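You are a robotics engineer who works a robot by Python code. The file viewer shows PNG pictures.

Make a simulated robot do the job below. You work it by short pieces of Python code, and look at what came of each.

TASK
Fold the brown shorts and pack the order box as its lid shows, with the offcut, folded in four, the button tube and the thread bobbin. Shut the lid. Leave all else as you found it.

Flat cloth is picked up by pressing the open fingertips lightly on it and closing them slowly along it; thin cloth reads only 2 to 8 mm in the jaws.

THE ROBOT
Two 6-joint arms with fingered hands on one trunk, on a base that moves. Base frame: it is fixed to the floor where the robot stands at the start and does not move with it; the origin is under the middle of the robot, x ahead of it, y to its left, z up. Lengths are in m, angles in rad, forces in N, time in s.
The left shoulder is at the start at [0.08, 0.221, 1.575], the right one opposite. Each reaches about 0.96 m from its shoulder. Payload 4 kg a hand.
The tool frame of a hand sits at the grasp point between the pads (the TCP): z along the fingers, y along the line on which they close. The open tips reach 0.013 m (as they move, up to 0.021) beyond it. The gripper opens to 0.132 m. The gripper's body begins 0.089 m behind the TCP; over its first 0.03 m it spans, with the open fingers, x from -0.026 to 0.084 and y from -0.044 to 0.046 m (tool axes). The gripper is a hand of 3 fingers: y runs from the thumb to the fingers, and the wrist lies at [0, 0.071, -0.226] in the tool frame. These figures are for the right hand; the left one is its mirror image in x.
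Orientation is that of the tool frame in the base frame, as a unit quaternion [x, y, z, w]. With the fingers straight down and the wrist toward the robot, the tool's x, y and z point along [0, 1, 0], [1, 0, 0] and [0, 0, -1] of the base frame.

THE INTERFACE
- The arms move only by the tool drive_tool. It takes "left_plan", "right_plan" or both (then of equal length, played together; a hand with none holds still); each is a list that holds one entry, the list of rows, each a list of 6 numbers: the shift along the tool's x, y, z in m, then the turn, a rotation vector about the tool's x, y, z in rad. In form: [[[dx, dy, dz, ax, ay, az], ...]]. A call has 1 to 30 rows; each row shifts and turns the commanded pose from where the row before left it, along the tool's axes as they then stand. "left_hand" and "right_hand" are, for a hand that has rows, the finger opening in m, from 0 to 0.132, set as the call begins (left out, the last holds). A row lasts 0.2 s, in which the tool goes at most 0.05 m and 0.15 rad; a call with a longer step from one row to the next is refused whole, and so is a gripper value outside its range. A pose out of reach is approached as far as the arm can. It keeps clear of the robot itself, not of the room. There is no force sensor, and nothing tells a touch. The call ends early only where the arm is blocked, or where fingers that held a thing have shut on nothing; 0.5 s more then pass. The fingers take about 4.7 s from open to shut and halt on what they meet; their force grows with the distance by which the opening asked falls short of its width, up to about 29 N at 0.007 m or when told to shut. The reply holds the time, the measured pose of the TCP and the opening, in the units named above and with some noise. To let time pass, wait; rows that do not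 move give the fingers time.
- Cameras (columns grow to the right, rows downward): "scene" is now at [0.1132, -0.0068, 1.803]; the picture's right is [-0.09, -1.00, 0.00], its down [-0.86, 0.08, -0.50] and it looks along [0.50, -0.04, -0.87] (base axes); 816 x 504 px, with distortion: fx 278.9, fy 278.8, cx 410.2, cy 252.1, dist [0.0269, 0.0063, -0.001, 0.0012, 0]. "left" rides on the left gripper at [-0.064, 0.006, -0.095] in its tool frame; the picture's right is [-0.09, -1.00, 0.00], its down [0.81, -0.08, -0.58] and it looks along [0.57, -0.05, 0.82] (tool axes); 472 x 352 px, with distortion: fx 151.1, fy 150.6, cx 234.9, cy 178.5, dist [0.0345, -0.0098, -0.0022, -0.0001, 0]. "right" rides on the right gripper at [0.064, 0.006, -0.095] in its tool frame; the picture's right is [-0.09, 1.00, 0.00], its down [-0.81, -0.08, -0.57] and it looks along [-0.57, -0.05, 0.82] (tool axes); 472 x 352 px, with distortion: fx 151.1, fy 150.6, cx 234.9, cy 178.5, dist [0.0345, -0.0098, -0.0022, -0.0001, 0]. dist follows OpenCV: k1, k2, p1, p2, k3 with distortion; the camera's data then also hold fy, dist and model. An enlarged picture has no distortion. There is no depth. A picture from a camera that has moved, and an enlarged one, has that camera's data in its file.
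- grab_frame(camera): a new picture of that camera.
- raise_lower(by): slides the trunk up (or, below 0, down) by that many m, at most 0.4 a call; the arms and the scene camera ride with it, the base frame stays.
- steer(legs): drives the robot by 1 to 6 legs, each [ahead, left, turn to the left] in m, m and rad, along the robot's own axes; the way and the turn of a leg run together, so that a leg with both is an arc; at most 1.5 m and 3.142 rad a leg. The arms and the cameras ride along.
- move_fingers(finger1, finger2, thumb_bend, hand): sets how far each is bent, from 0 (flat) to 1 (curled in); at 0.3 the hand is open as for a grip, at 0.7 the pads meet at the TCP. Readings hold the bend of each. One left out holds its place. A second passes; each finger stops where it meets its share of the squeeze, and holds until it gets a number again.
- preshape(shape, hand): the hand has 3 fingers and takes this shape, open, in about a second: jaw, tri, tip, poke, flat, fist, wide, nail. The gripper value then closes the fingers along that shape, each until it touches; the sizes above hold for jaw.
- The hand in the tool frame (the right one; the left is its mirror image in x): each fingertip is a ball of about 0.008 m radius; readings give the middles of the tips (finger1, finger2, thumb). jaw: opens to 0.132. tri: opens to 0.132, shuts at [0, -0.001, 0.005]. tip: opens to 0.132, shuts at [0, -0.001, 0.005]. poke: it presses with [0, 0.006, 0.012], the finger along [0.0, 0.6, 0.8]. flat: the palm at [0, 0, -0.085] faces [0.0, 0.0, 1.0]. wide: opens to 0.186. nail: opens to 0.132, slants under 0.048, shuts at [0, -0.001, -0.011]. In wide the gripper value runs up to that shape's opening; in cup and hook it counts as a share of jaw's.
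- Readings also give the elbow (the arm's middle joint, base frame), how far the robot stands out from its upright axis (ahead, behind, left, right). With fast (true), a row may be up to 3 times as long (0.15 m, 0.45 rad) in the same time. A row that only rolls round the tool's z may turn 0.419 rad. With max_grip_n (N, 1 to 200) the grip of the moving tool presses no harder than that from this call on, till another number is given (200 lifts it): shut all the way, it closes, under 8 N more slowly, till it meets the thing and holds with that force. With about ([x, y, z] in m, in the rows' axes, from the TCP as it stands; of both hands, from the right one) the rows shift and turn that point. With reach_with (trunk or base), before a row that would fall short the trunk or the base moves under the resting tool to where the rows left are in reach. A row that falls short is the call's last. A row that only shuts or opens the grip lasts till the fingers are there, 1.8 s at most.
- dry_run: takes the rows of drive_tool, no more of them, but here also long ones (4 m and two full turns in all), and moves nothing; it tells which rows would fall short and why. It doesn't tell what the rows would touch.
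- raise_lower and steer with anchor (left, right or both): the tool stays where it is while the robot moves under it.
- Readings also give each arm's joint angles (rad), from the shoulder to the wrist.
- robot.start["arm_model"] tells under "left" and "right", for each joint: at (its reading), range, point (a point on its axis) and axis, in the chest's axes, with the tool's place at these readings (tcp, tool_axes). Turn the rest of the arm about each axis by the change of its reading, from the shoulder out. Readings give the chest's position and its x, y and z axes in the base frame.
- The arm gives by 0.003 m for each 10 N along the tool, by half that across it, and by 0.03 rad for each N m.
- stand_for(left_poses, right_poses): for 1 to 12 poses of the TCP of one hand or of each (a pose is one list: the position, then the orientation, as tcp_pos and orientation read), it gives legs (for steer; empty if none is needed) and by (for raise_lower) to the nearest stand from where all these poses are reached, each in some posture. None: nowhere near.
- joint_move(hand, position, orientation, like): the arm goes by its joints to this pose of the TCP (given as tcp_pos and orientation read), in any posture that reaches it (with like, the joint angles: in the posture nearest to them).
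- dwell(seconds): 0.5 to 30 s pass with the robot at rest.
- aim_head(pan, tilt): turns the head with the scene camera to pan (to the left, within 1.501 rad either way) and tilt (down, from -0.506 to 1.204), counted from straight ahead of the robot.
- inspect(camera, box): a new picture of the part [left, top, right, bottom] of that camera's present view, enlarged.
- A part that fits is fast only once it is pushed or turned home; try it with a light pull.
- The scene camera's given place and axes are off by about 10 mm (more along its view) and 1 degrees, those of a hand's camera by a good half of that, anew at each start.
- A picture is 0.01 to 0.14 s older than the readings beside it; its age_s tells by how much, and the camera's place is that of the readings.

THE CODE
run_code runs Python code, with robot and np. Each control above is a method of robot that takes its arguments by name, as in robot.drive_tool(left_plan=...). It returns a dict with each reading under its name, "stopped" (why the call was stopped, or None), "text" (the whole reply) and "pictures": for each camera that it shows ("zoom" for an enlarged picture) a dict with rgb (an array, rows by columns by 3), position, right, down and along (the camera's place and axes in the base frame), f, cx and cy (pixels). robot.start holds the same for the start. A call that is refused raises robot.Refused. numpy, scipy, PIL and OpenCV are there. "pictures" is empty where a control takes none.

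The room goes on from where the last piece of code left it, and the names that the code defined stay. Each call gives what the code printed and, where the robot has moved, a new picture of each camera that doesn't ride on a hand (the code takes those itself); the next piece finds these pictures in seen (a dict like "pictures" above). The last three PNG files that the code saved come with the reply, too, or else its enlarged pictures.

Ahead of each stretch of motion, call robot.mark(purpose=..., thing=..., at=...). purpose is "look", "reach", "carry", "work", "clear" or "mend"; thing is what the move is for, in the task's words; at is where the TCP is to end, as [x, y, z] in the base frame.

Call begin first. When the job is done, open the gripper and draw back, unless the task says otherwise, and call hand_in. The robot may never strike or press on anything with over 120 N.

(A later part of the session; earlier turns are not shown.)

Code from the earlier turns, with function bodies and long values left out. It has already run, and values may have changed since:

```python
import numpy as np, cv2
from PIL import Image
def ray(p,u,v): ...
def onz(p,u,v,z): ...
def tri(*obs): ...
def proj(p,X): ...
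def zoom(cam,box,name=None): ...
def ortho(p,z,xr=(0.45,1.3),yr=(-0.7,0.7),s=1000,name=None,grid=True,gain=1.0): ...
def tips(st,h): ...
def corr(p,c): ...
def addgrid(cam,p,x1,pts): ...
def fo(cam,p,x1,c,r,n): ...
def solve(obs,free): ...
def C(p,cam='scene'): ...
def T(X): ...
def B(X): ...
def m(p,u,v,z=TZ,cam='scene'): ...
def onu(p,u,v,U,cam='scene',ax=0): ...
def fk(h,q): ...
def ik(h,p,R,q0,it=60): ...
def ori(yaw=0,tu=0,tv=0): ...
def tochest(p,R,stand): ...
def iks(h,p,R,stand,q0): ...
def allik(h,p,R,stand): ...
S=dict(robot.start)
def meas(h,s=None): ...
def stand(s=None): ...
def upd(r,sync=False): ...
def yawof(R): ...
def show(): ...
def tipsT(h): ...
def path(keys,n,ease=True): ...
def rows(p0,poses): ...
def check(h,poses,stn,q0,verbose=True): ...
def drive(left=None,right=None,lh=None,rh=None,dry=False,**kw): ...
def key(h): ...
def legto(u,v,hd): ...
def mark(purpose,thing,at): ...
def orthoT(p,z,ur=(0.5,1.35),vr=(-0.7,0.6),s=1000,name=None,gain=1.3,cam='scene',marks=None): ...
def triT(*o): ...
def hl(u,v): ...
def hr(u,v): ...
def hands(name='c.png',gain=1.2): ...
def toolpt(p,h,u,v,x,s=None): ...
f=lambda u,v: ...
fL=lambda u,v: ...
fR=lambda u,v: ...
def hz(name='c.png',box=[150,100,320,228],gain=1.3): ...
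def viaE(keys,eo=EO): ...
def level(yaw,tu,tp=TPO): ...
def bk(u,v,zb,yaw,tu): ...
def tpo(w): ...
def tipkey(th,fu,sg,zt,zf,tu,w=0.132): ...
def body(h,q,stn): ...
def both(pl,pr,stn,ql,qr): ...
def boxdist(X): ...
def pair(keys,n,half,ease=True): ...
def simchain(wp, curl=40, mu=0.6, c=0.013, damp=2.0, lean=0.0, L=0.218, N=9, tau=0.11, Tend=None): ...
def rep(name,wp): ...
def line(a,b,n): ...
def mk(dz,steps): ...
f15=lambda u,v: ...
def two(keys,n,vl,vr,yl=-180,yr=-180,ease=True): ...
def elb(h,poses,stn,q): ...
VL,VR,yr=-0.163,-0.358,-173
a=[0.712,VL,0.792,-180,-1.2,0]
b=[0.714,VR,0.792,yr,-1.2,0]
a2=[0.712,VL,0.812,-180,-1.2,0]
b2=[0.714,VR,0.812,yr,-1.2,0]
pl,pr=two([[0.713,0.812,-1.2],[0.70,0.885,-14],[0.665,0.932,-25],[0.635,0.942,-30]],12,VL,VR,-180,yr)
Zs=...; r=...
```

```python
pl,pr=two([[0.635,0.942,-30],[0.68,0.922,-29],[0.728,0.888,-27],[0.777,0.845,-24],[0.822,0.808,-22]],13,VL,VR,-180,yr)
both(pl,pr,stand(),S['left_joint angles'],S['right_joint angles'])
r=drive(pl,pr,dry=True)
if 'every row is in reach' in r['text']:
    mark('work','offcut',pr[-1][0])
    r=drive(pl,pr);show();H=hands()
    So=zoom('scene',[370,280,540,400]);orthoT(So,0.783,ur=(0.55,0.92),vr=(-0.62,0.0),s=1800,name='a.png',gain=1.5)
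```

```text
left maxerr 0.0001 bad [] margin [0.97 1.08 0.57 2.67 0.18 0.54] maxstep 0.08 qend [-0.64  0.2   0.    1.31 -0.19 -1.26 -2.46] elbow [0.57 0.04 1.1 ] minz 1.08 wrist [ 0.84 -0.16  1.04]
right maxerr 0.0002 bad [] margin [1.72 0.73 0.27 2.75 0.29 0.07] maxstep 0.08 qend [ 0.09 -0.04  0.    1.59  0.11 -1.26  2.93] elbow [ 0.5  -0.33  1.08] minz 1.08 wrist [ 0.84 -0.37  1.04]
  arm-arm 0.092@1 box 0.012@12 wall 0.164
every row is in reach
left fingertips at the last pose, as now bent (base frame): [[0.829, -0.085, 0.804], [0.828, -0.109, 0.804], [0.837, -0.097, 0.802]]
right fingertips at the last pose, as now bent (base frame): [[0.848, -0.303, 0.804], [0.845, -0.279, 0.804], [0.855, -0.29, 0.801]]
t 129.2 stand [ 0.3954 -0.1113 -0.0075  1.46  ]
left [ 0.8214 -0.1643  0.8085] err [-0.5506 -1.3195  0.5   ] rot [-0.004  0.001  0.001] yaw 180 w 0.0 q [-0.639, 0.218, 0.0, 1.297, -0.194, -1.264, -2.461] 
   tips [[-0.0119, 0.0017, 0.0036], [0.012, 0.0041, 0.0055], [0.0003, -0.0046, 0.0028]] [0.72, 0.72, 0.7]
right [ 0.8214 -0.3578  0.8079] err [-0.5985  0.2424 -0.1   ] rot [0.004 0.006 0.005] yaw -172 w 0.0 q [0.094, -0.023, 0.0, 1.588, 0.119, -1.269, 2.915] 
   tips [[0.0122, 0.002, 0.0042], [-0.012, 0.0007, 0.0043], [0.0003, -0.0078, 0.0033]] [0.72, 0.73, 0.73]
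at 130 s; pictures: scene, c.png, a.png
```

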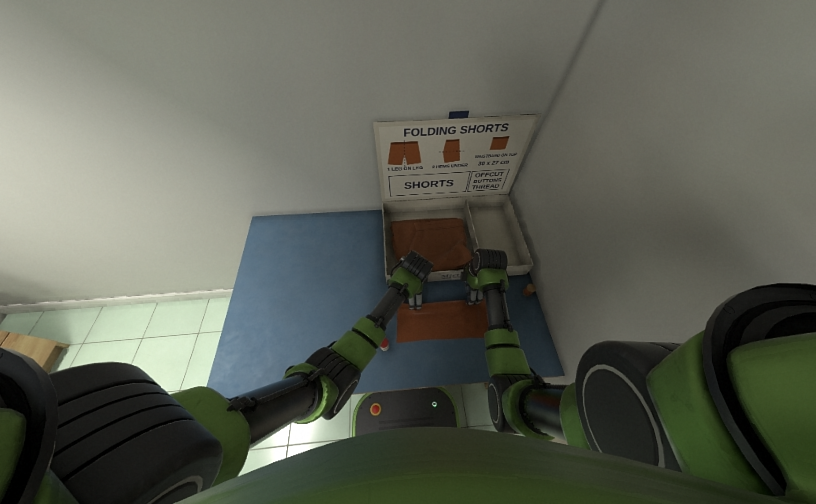

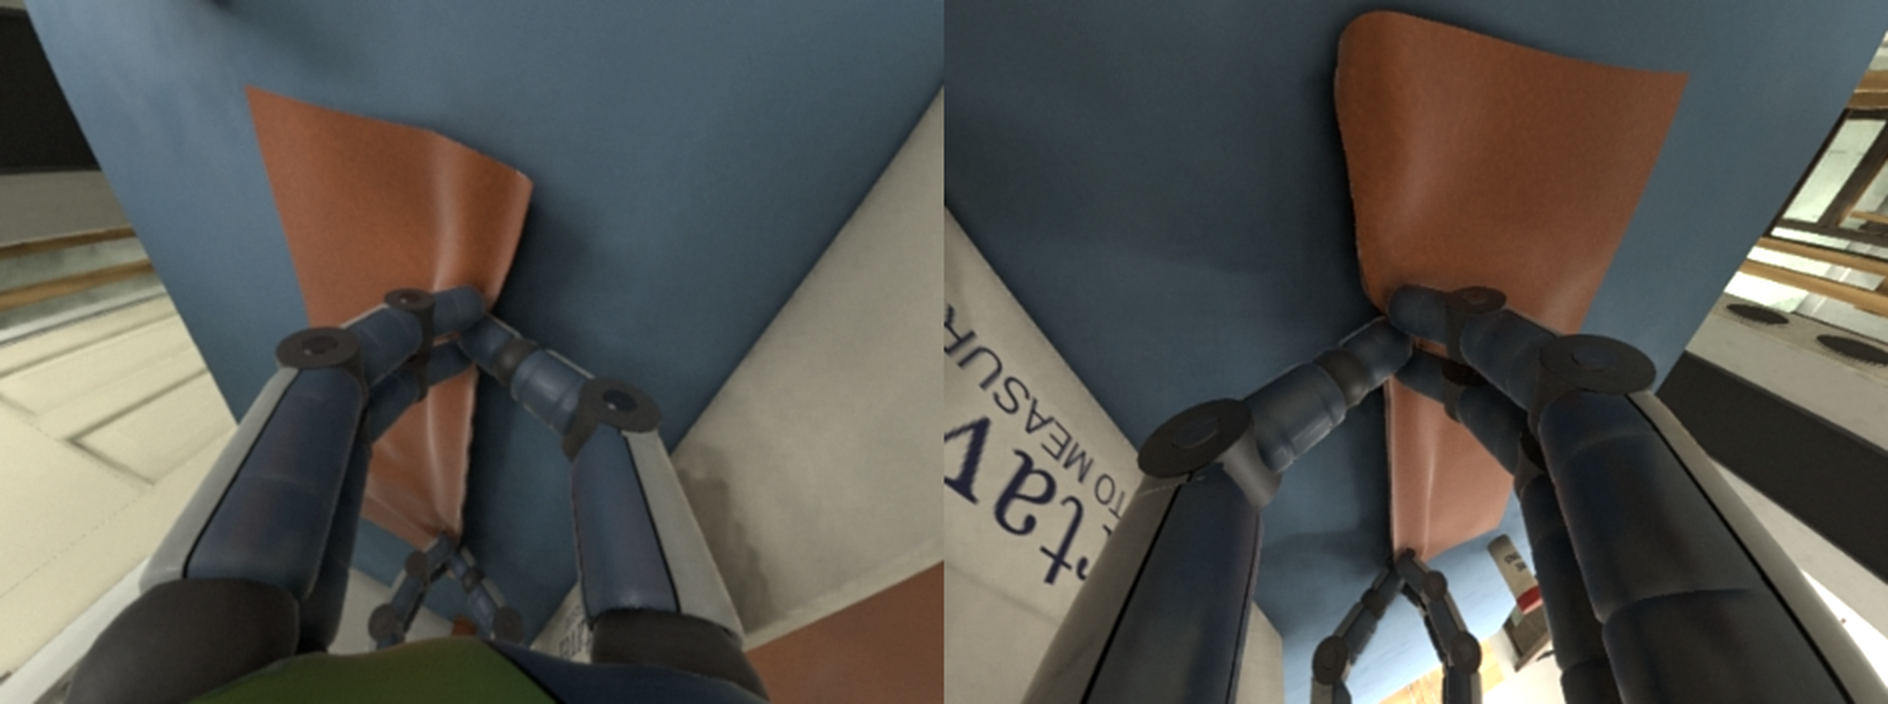

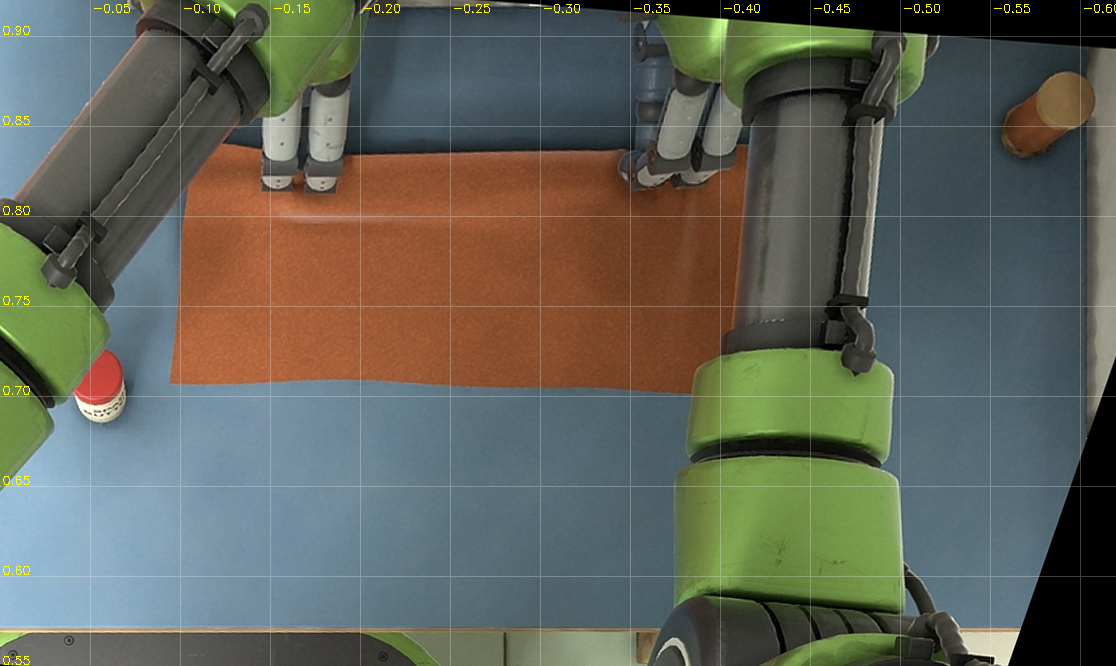

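```python
kl=key('left');kr=key('right');kl[3]=-180
a=[0.822,VL,0.812,-180,-22,0];b=[0.822,VR,0.812,yr,-22,0]
pl=path([kl,a],4)+path([a,[0.822,VL+.005,0.87,-178,-14,0],[0.82,-0.07,0.925,-168,-4,0],[0.82,0.10,0.94,-155,0,0]],16)
pr=path([kr,b],4)+path([b,[0.82,VR+.004,0.86,yr+8,-14,0],[0.795,-0.31,0.885,-125,-4,0],[0.772,-0.268,0.865,-90,0,0]],16)
both(pl,pr,stand(),S['left_joint angles'],S['right_joint angles'])
r=drive(pl,pr,dry=True)
if 'every row is in reach' in r['text']:
    mark('clear','offcut',pr[-1][0])
    r=drive(pl,pr,lh=0.07,rh=0.07);show();H=hands()
    So=zoom('scene',[370,280,540,400]);a_=orthoT(So,0.783,ur=(0.62,0.92),vr=(-0.52,-0.02),s=2000,gain=1.5);b_=orthoT(H['right'],0.783,ur=(0.62,0.92),vr=(-0.52,-0.02),s=2000,gain=1.5,cam='right')
    Image.fromarray(np.vstack([a_,b_])).save('a.png')
```

```text
left maxerr 0.0002 bad [] margin [1.19 0.9  0.41 2.41 0.56 0.42] maxstep 0.1 qend [-0.13 -0.25  0.    2.16 -0.37 -1.31 -2.58] elbow [0.42 0.12 1.09] minz 1.08 wrist [0.76 0.07 1.17]
right maxerr 0.0002 bad [] margin [1.74 0.91 0.58 2.16 0.33 0.08] maxstep 0.18 qend [ 0.01 -0.23  0.    1.92  0.7  -1.68  1.63] elbow [ 0.43 -0.33  1.09] minz 1.08 wrist [ 0.77 -0.34  1.09]
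  arm-arm 0.092@3 box 0.012@3 wall 0.164
Traceback (most recent call last):
  File "code70", line 7, in <module>
    r=drive(pl,pr,dry=True)
  File "code13", line 49, in drive
    assert np.linalg.norm(rw[:,:3],axis=1).max()<=0.05 and np.linalg.norm(rw[:,3:],axis=1).max()<=0.15,(h,np.linalg.norm(rw[:,:3],axis=1).max(),np.linalg.norm(rw[:,3:],axis=1).max())
           ^^^^^^^^^^^^^^^^^^^^^^^^^^^^^^^^^^^^^^^^^^^^^^^^^^^^^^^^^^^^^^^^^^^^^^^^^^^^^^^^^^^^^^^^^^^
AssertionError: ('right', np.float64(0.01600212831905936), np.float64(0.20264366763211045))
at 130 s; pictures: none, as the robot has not moved
```

```python
pl=path([kl,a],4)+path([a,[0.822,VL+.005,0.87,-176,-14,0],[0.82,-0.07,0.925,-166,-4,0],[0.82,0.10,0.94,-155,0,0]],18)
pr=path([kr,b],4)+path([b,[0.82,VR+.004,0.86,yr+22,-14,0],[0.795,-0.31,0.885,-120,-4,0],[0.772,-0.268,0.865,-90,0,0]],18)
both(pl,pr,stand(),S['left_joint angles'],S['right_joint angles'])
r=drive(pl,pr,dry=True)
if 'every row is in reach' in r['text']:
    mark('clear','offcut',pr[-1][0])
    r=drive(pl,pr,lh=0.07,rh=0.07);show();H=hands()
    So=zoom('scene',[370,280,540,400]);a_=orthoT(So,0.783,ur=(0.62,0.92),vr=(-0.52,-0.02),s=2000,gain=1.5);b_=orthoT(H['right'],0.783,ur=(0.62,0.92),vr=(-0.52,-0.02),s=2000,gain=1.5,cam='right')
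    Image.fromarray(np.vstack([a_,b_])).save('a.png')
```

```text
left maxerr 0.0002 bad [] margin [1.18 0.9  0.41 2.39 0.54 0.42] maxstep 0.09 qend [-0.13 -0.25  0.    2.16 -0.37 -1.31 -2.58] elbow [0.42 0.12 1.09] minz 1.08 wrist [0.76 0.07 1.17]
right maxerr 0.0002 bad [] margin [1.7  0.92 0.6  2.16 0.33 0.08] maxstep 0.1 qend [ 0.01 -0.23  0.    1.92  0.7  -1.68  1.63] elbow [ 0.43 -0.33  1.09] minz 1.08 wrist [ 0.77 -0.34  1.09]
  arm-arm 0.092@3 box 0.012@3 wall 0.164
every row is in reach
left fingertips at the last pose, as now bent (base frame): [[0.802, 0.175, 0.935], [0.812, 0.153, 0.934], [0.814, 0.168, 0.936]]
right fingertips at the last pose, as now bent (base frame): [[0.804, -0.206, 0.86], [0.78, -0.206, 0.86], [0.791, -0.197, 0.861]]
t 136.5 stand [ 0.3954 -0.1113 -0.0075  1.46  ]
left [0.8207 0.0983 0.9393] err [ 0.7277 -1.689  -0.7   ] rot [ 0.004 -0.001  0.001] yaw -155 w 0.0708 q [-0.15, -0.23, 0.0, 2.143, -0.382, -1.321, -2.571] 
   tips [[-0.0117, 0.0424, 0.0046], [0.0115, 0.043, 0.005], [-0.0004, -0.0447, 0.0037]] [0.49, 0.49, 0.49]
right [ 0.7722 -0.2695  0.864 ] err [ 0.2265 -1.4612 -1.    ] rot [-0.004  0.004 -0.003] yaw -90 w 0.07 q [0.026, -0.215, 0.0, 1.911, 0.7, -1.686, 1.63] 
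   tips [[0.0121, 0.0427, 0.0054], [-0.0118, 0.0436, 0.0048], [0.0, -0.0455, 0.004]] [0.49, 0.49, 0.48]
at 137 s; pictures: scene, c.png, a.png
```

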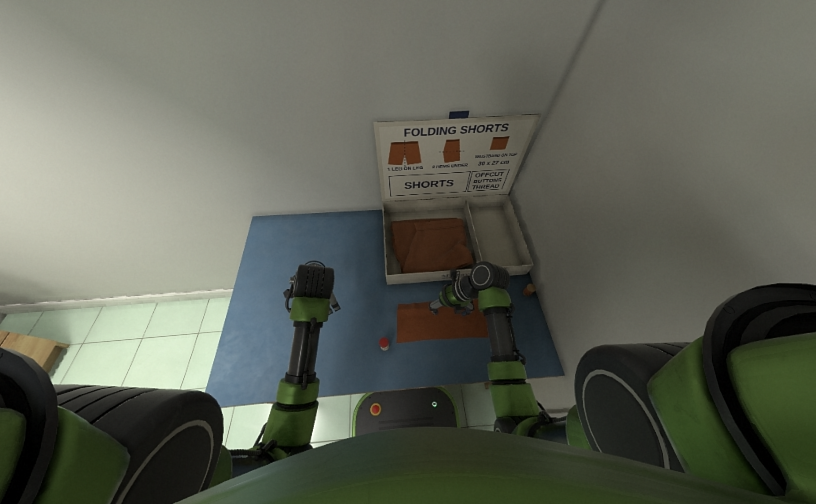

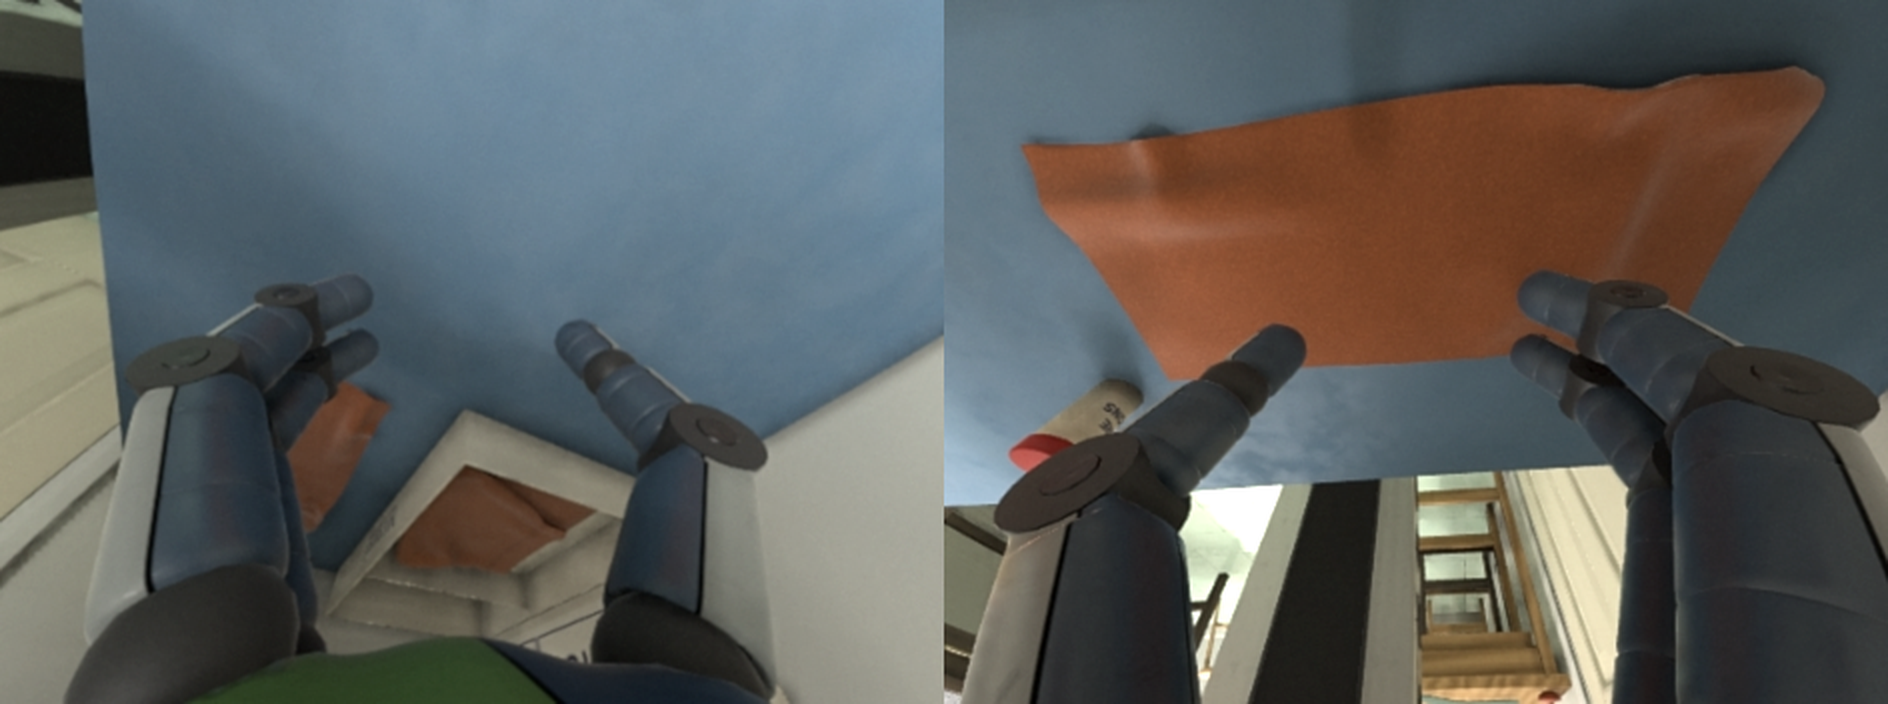

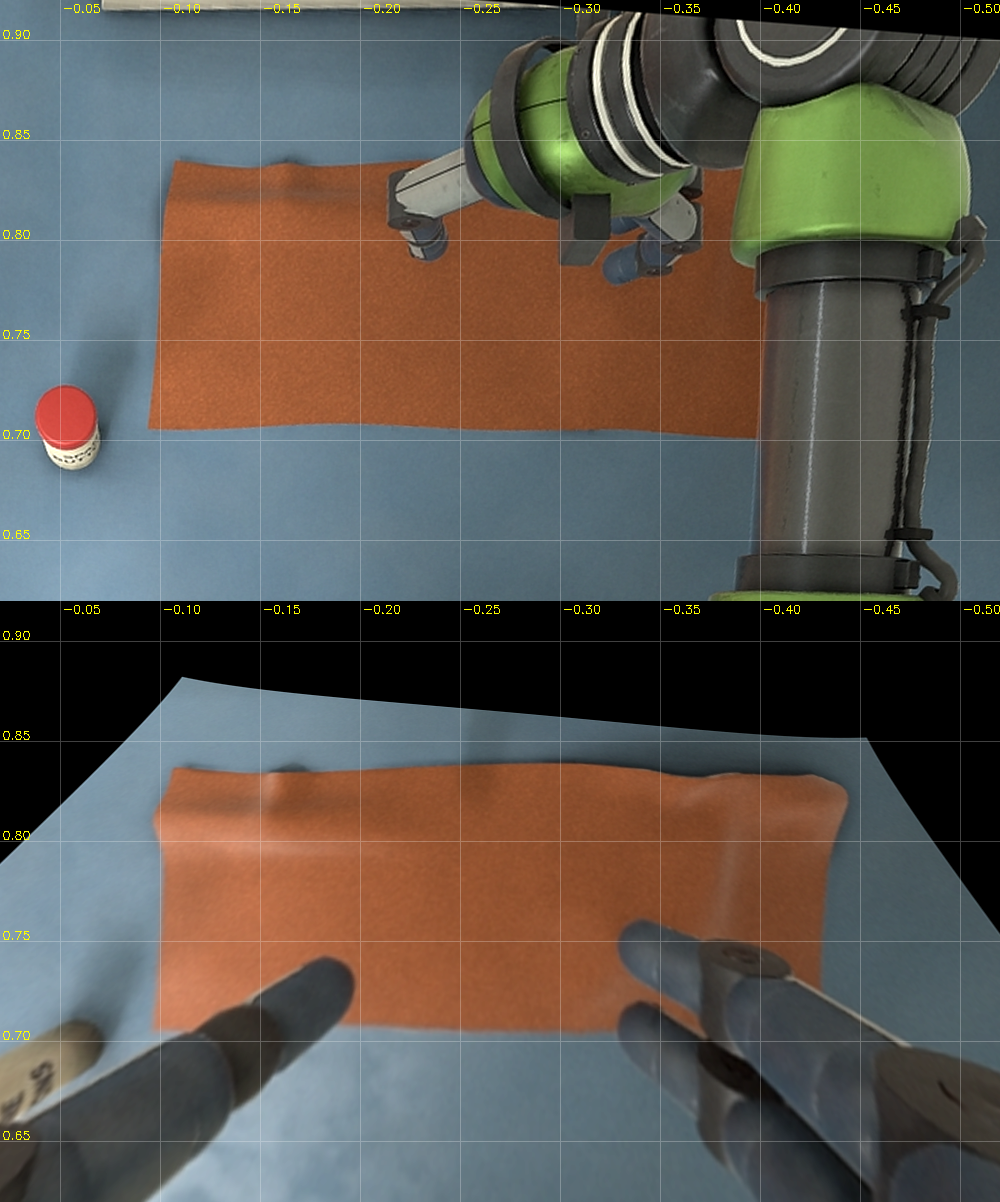

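```python
mark('reach','offcut',[0.776,-0.269,0.792])
b=[0.776,-0.269,0.792,-90,0,0]
r=drive(right=path([key('right'),[0.776,-0.269,0.803,-90,0,0]],5)+path([[0.776,-0.269,0.803,-90,0,0],b],3));show()
e=meas('right')[0][2]-0.792
if 0.0012<e<0.007:
    mark('work','offcut',b)
    r=drive(right=path([b,b],13),rh=0.0);show();H=hands()
    So=zoom('scene',[370,280,540,400]);a_=orthoT(So,0.783,ur=(0.62,0.92),vr=(-0.52,-0.02),s=2000,gain=1.5);b_=orthoT(H['right'],0.783,ur=(0.62,0.92),vr=(-0.52,-0.02),s=2000,gain=1.5,cam='right')
    Image.fromarray(np.vstack([a_,b_])).save('a.png')
```

```text
t 138.4 stand [ 0.3954 -0.1113 -0.0075  1.4602]
left [0.8201 0.0985 0.9395] err [ 0.1378 -1.5404 -0.5   ] rot [ 0.004 -0.001 -0.001] yaw -155 w 0.0708 q [-0.15, -0.23, 0.0, 2.143, -0.382, -1.321, -2.571] 
   tips [[-0.0117, 0.0424, 0.0046], [0.0115, 0.043, 0.005], [-0.0004, -0.0447, 0.0037]] [0.49, 0.49, 0.49]
right [ 0.7765 -0.2705  0.7942] err [ 0.4552 -1.509   2.2   ] rot [-0.008  0.002 -0.003] yaw -90 w 0.07 q [0.028, -0.187, 0.0, 1.681, 0.691, -1.531, 1.501] 
   tips [[0.0121, 0.0427, 0.0054], [-0.0118, 0.0436, 0.0048], [0.0, -0.0455, 0.004]] [0.49, 0.49, 0.48]
t 145.4 stand [ 0.3954 -0.1113 -0.0075  1.46  ]
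left [0.8201 0.0986 0.9395] err [ 0.146  -1.4408 -0.5   ] rot [ 0.004 -0.001 -0.001] yaw -155 w 0.0708 q [-0.15, -0.23, 0.0, 2.143, -0.382, -1.321, -2.571] 
   tips [[-0.0117, 0.0424, 0.0046], [0.0115, 0.043, 0.005], [-0.0004, -0.0447, 0.0037]] [0.49, 0.49, 0.49]
right [ 0.7771 -0.2699  0.7946] err [ 1.1102 -0.8601  2.6   ] rot [-0.    -0.006 -0.003] yaw -90 w 0.0016 q [0.03, -0.188, 0.0, 1.682, 0.698, -1.529, 1.494] 
   tips [[0.0118, 0.0032, 0.0043], [-0.0116, 0.0041, 0.0054], [0.0003, -0.0133, 0.0047]] [0.72, 0.72, 0.67]
at 145 s; pictures: scene, c.png, a.png
```

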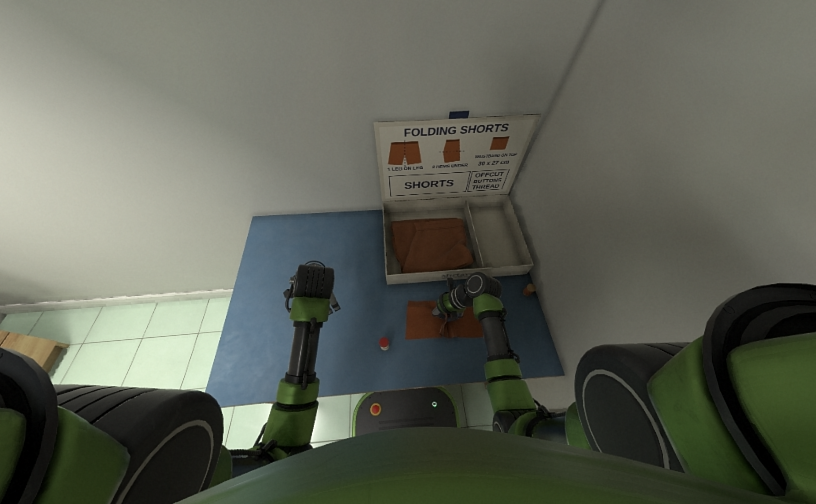

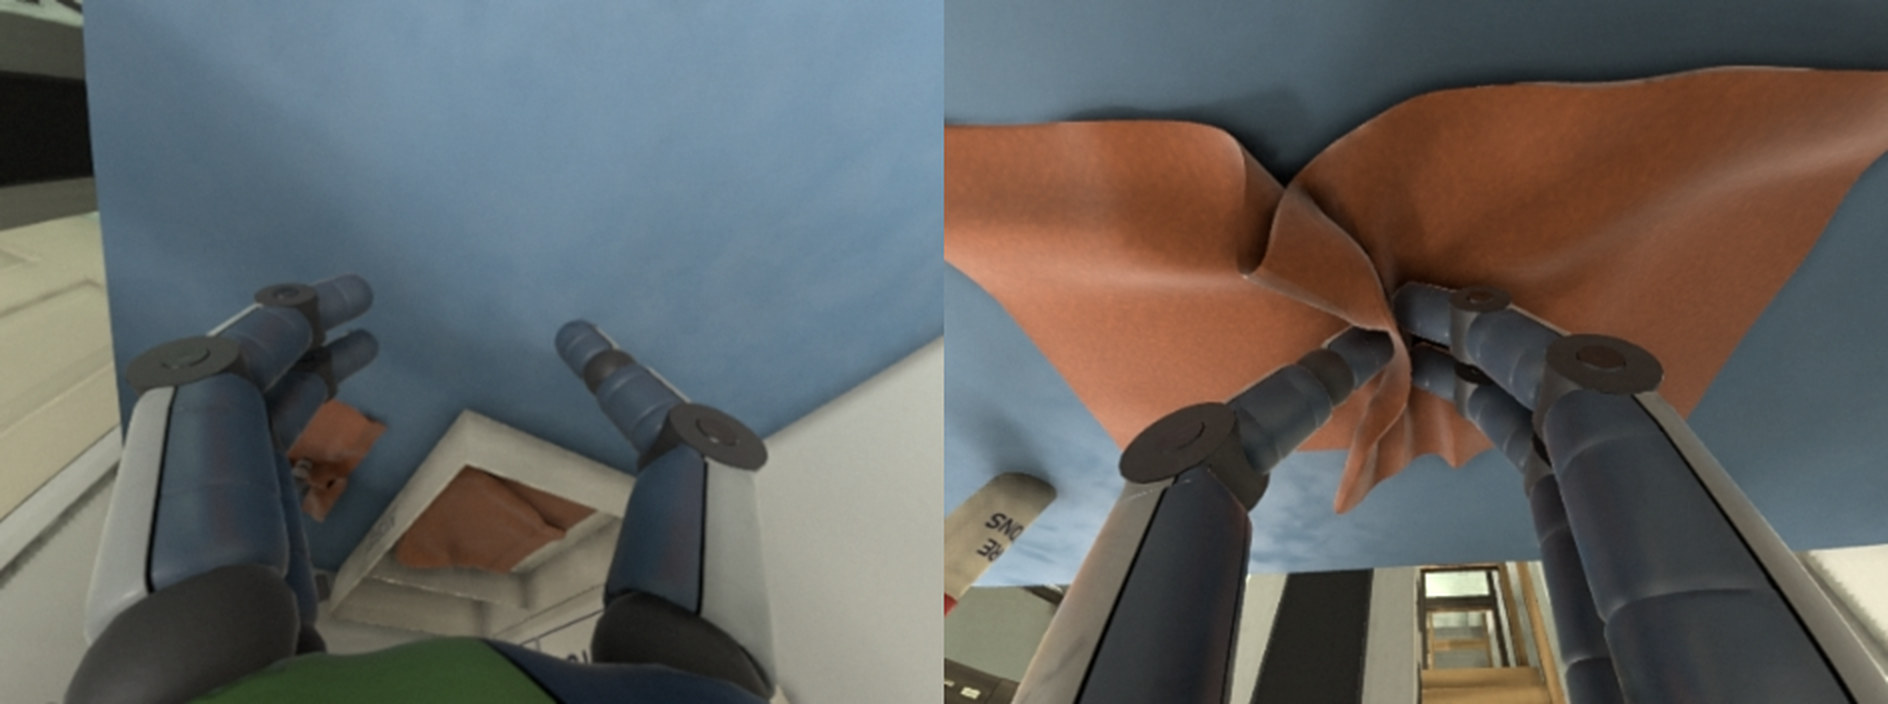

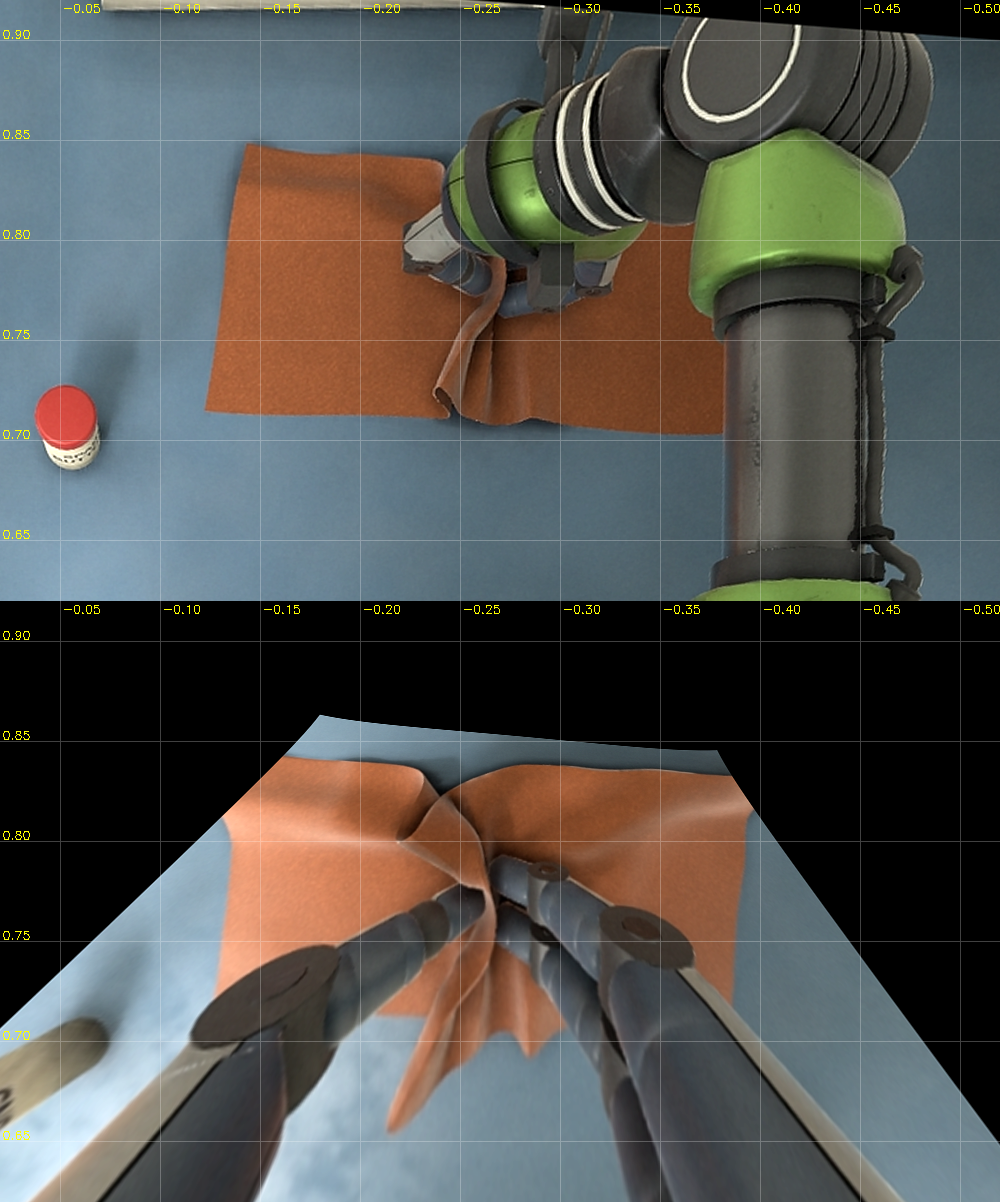

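```python
K=[b,[0.785,-0.272,0.90,-98,2,0],[0.86,-0.32,1.015,-122,10,0],[1.03,-0.43,1.04,-156,22,0],[1.195,-0.50,1.01,-180,32,0]]
pr=path(K,26)
qr,_=check('right',pr,stand(),S['right_joint angles']);X=body('right',qr,stand());print(boxdist(X),(X[:,1]+0.61-X[:,3]).min())
r=drive(right=pr,dry=True)
if 'every row is in reach' in r['text']:
    mark('carry','offcut',pr[-1][0])
    r=drive(right=pr);show();H=hands(gain=1.6)
    Zs=zoom('scene',[450,150,560,250]);Image.fromarray(np.clip(Zs['rgb']*1.9,0,255).astype(np.uint8)).resize((1224,756),Image.LANCZOS).save('a.png')
```

```text
right maxerr 0.0002 bad [] margin [1.57 0.91 0.34 2.16 0.34 0.47] maxstep 0.1 qend [ 0.29  0.52  0.    1.18  0.58 -0.54  2.53] elbow [ 0.69 -0.4   1.16] minz 1.08 wrist [ 1.02 -0.5   1.16]
0.0318566374394952 0.02200376558453678
every row is in reach
right fingertips at the last pose, as now bent (base frame): [[1.233, -0.414, 1.004], [1.231, -0.39, 1.003], [1.245, -0.401, 1.013]]
t 151.9 stand [ 0.3954 -0.1113 -0.0075  1.46  ]
left [0.8205 0.0979 0.9395] err [ 0.4958 -2.0714 -0.5   ] rot [ 0.004 -0.001  0.001] yaw -155 w 0.0708 q [-0.15, -0.234, 0.0, 2.149, -0.382, -1.321, -2.571] 
   tips [[-0.0117, 0.0424, 0.0046], [0.0115, 0.043, 0.005], [-0.0004, -0.0447, 0.0037]] [0.49, 0.49, 0.49]
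right [ 1.1952 -0.5012  1.0086] err [ 0.1676 -1.1619 -1.4   ] rot [ 0.002 -0.002 -0.001] yaw 180 w 0.0008 q [0.3, 0.538, 0.0, 1.164, 0.595, -0.534, 2.519] 
   tips [[0.0118, 0.0032, 0.0043], [-0.0116, 0.0041, 0.0054], [-0.0002, -0.0112, 0.0029]] [0.72, 0.72, 0.68]
at 152 s; pictures: scene, c.png, a.png
```

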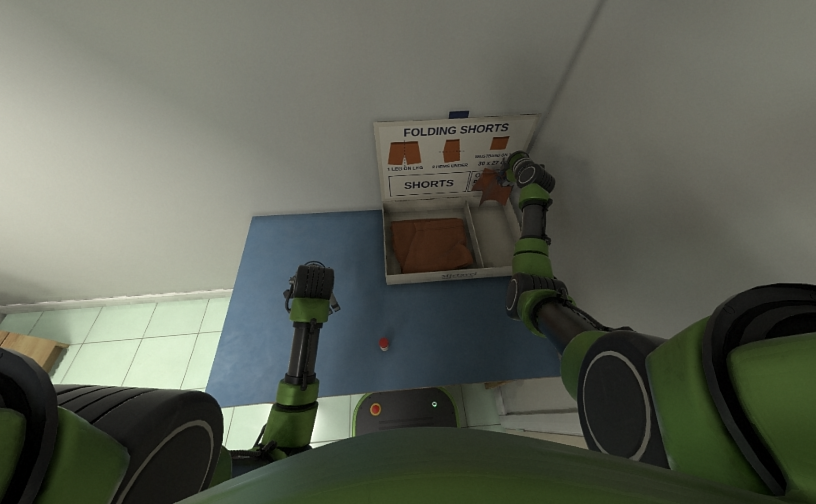

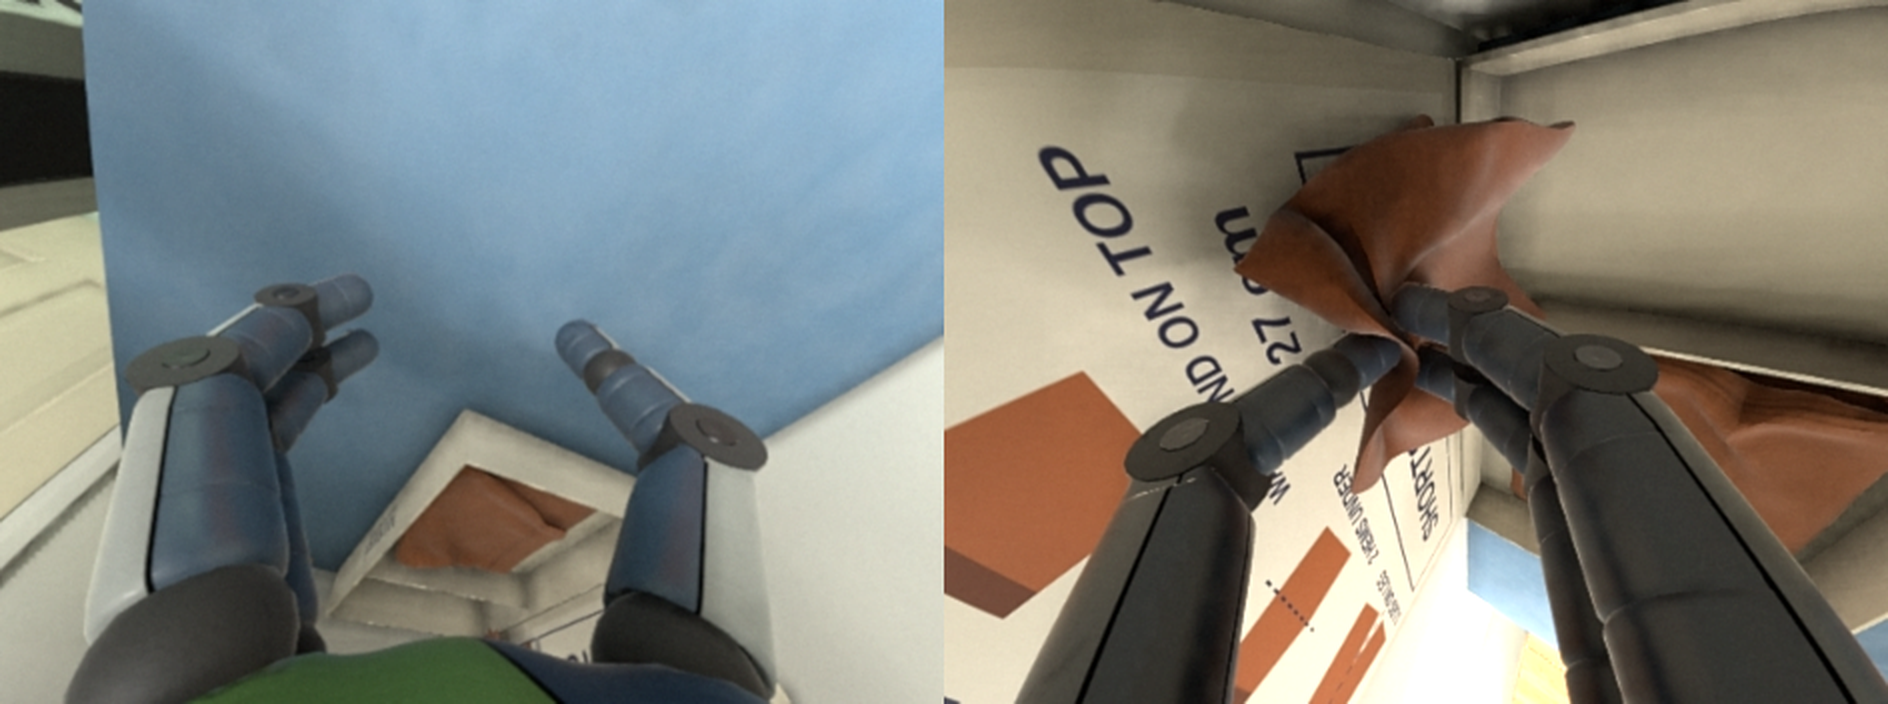

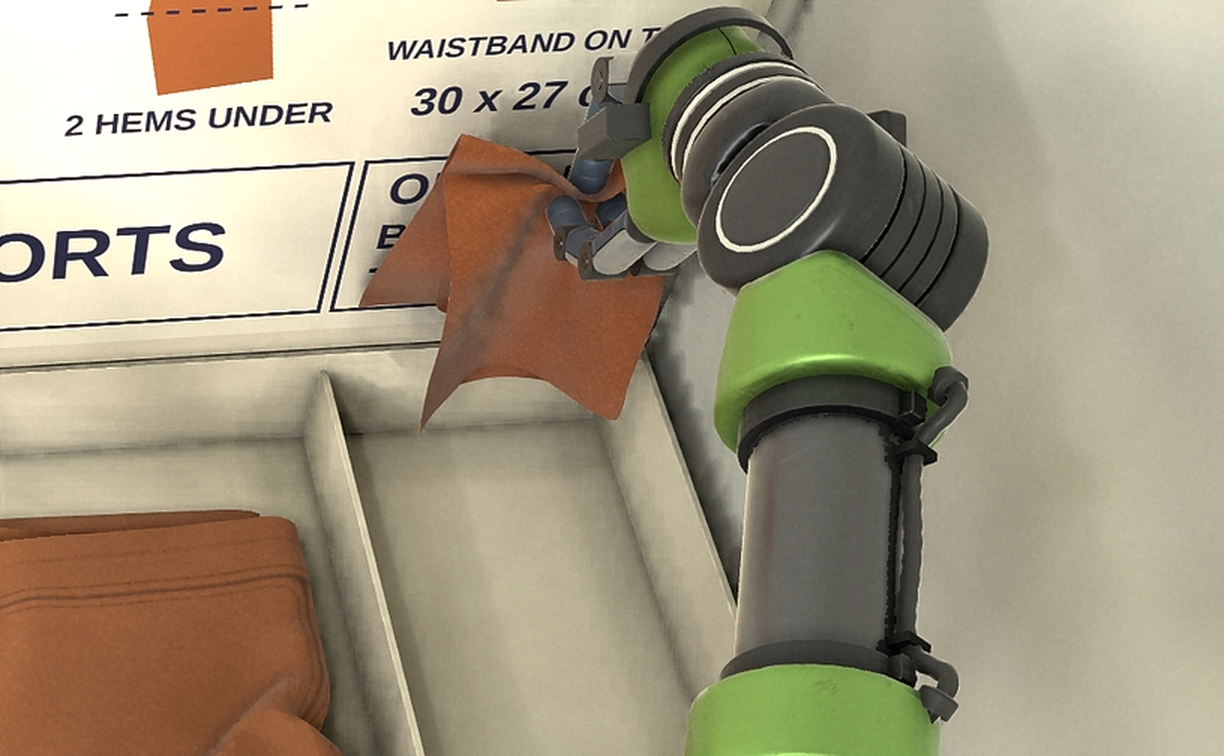

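```python
print('near right',triT((Zs,'scene',*f15(616,418)),(H['right'],'right',*fR(1574,123))))
for z in(0.86,0.87,0.88):print(z,'near-left',m(Zs,*f15(420,432),z),'mid',m(Zs,*f15(500,376),z),'far-left',m(Zs,*f15(360,305),z),'far right',m(H['right'],*fR(1425,116),z,'right'),'mid(R)',m(H['right'],*fR(1500,240),z,'right'))
Zr=zoom('right',[135,45,335,255]);Image.fromarray(np.clip(Zr['rgb']*2.0,0,255).astype(np.uint8)).resize((1416,1056),Image.LANCZOS).save('b.png')
Zl=zoom('left',[225,290,285,345]);Image.fromarray(np.clip(Zl['rgb']*1.8,0,255).astype(np.uint8)).resize((944,704),Image.LANCZOS).save('c.png')
```

```text
near right (array([ 1.1799, -0.5513,  0.8697]), array([0.3, 0.3]))
0.86 near-left [ 1.186 -0.451  0.86 ] mid [ 1.2208 -0.5016  0.86  ] far-left [ 1.2761 -0.4368  0.86  ] far right [ 1.27   -0.5639  0.86  ] mid(R) [ 1.2154 -0.4917  0.86  ]
0.87 near-left [ 1.178  -0.4471  0.87  ] mid [ 1.2123 -0.497   0.87  ] far-left [ 1.267 -0.433  0.87 ] far right [ 1.2642 -0.5634  0.87  ] mid(R) [ 1.2122 -0.4945  0.87  ]
0.88 near-left [ 1.1699 -0.4431  0.88  ] mid [ 1.2038 -0.4925  0.88  ] far-left [ 1.2578 -0.4292  0.88  ] far right [ 1.2584 -0.5629  0.88  ] mid(R) [ 1.209  -0.4974  0.88  ]
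at 152 s; pictures: b.png, c.png
```

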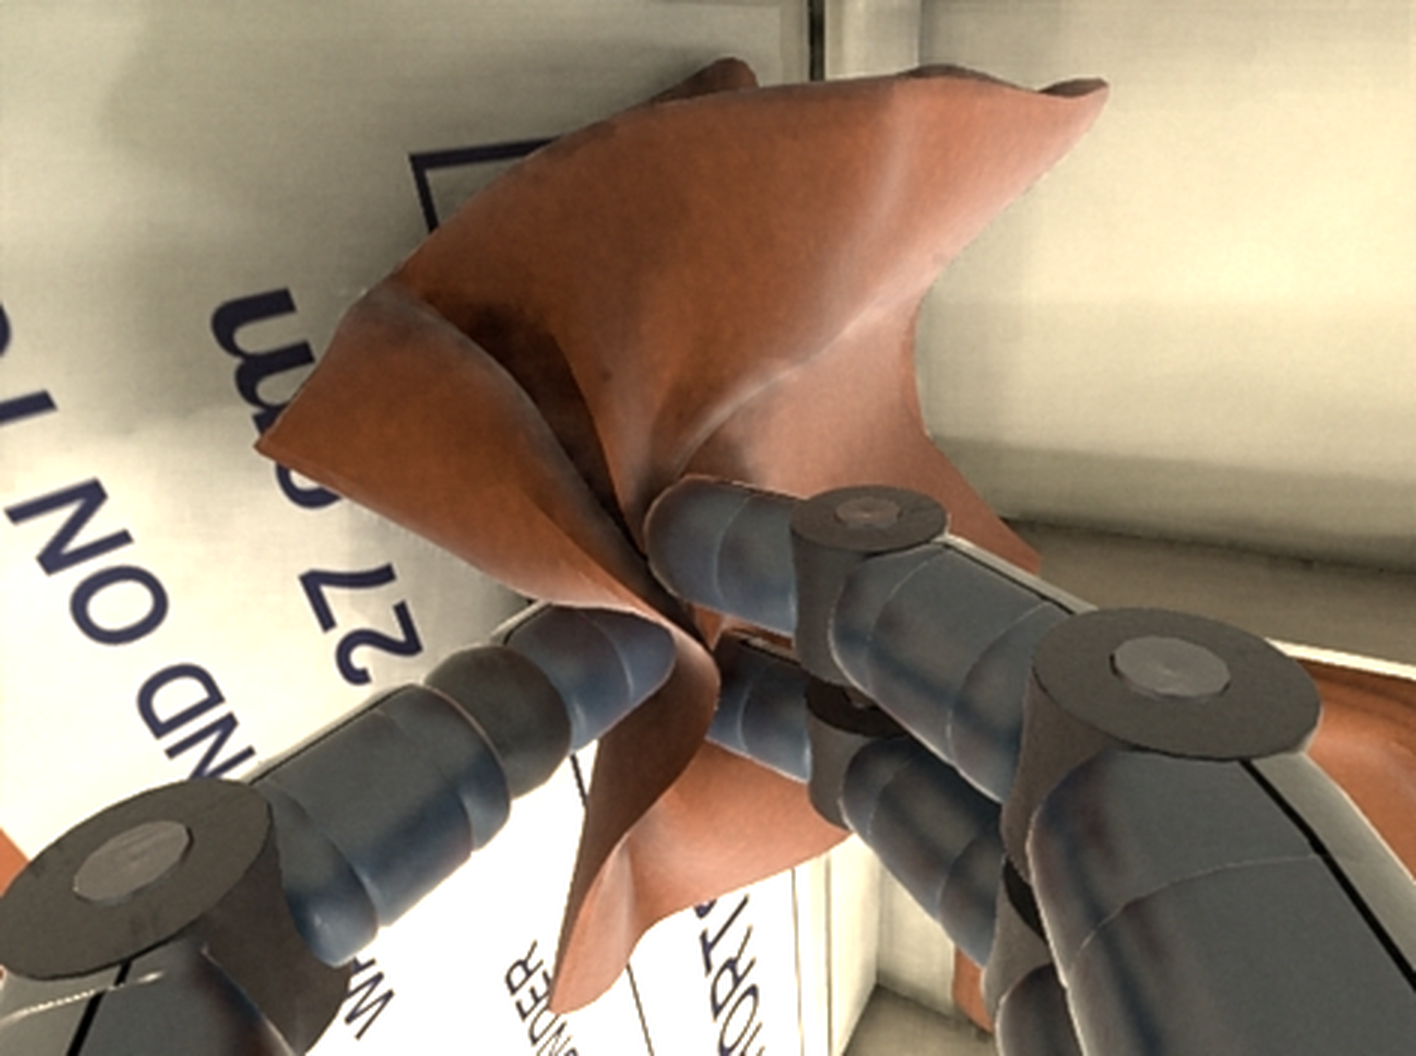

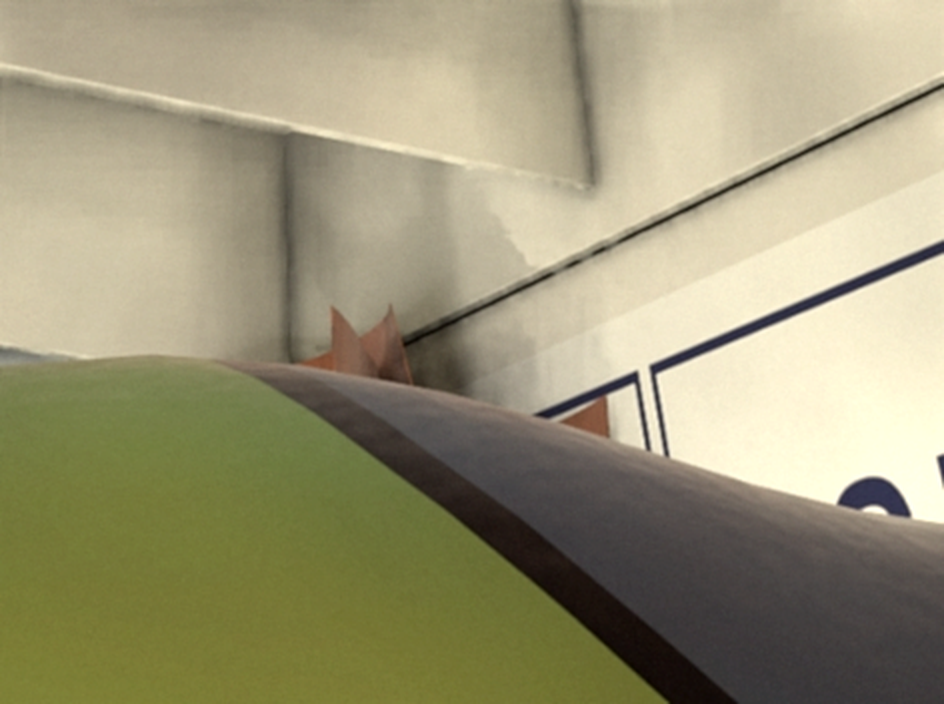

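```python
k0=key('right');k0[3]=-180
Kt=[1.197,-0.5,0.929,-180,35,0]
pr=path([k0,[1.178,-0.5,0.985,-180,33,0],[1.18,-0.5,0.95,-180,34,0],Kt],9);pr+=[pr[-1]]
for u,z in[(1.152,0.915),(1.114,0.891),(1.085,0.864),(1.062,0.841),(1.047,0.825),(1.04,0.818)]:pr.append((np.array([u,-0.5,z]),ori(-180,35)))
qr,_=check('right',pr,stand(),S['right_joint angles']);X=body('right',qr,stand());print(boxdist(X),(X[:,1]+0.61-X[:,3]).min())
r=drive(right=pr,dry=True)
if 'every row is in reach' in r['text']:
    mark('carry','offcut',pr[-1][0])
    r=drive(right=pr);show();H=hands(gain=1.8)
    Zs=zoom('scene',[455,190,545,280]);Image.fromarray(np.clip(Zs['rgb']*1.9,0,255).astype(np.uint8)).resize((1224,756),Image.LANCZOS).save('a.png')
```

```text
right maxerr 0.0002 bad [] margin [1.46 1.3  0.85 1.29 1.47 0.48] maxstep 0.19 qend [ 0.41  0.15  0.    1.13  1.58 -0.4   1.45] elbow [ 0.56 -0.37  1.1 ] minz 1.10 wrist [ 0.85 -0.5   0.96]
0.0243749142992188 0.022000474445517358
every row is in reach
right fingertips at the last pose, as now bent (base frame): [[1.079, -0.427, 0.812], [1.076, -0.403, 0.811], [1.089, -0.414, 0.821]]
t 155.7 stand [ 0.3954 -0.1113 -0.0075  1.46  ]
left [0.8207 0.098  0.9394] err [ 0.7033 -1.988  -0.6   ] rot [ 0.004 -0.001 -0.001] yaw -155 w 0.0708 q [-0.15, -0.232, 0.0, 2.145, -0.382, -1.321, -2.571] 
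   tips [[-0.0117, 0.0424, 0.0046], [0.0115, 0.043, 0.005], [-0.0004, -0.0447, 0.0037]] [0.49, 0.49, 0.49]
right [ 1.0403 -0.5008  0.8169] err [ 0.2869 -0.7517 -1.1   ] rot [-0.002  0.005  0.002] yaw -180 w 0.0008 q [0.415, 0.169, 0.0, 1.114, 1.571, -0.405, 1.45] 
   tips [[0.0118, 0.0032, 0.0043], [-0.0116, 0.0041, 0.0054], [-0.0002, -0.0112, 0.0029]] [0.72, 0.72, 0.68]
at 157 s; pictures: scene, c.png, a.png
```

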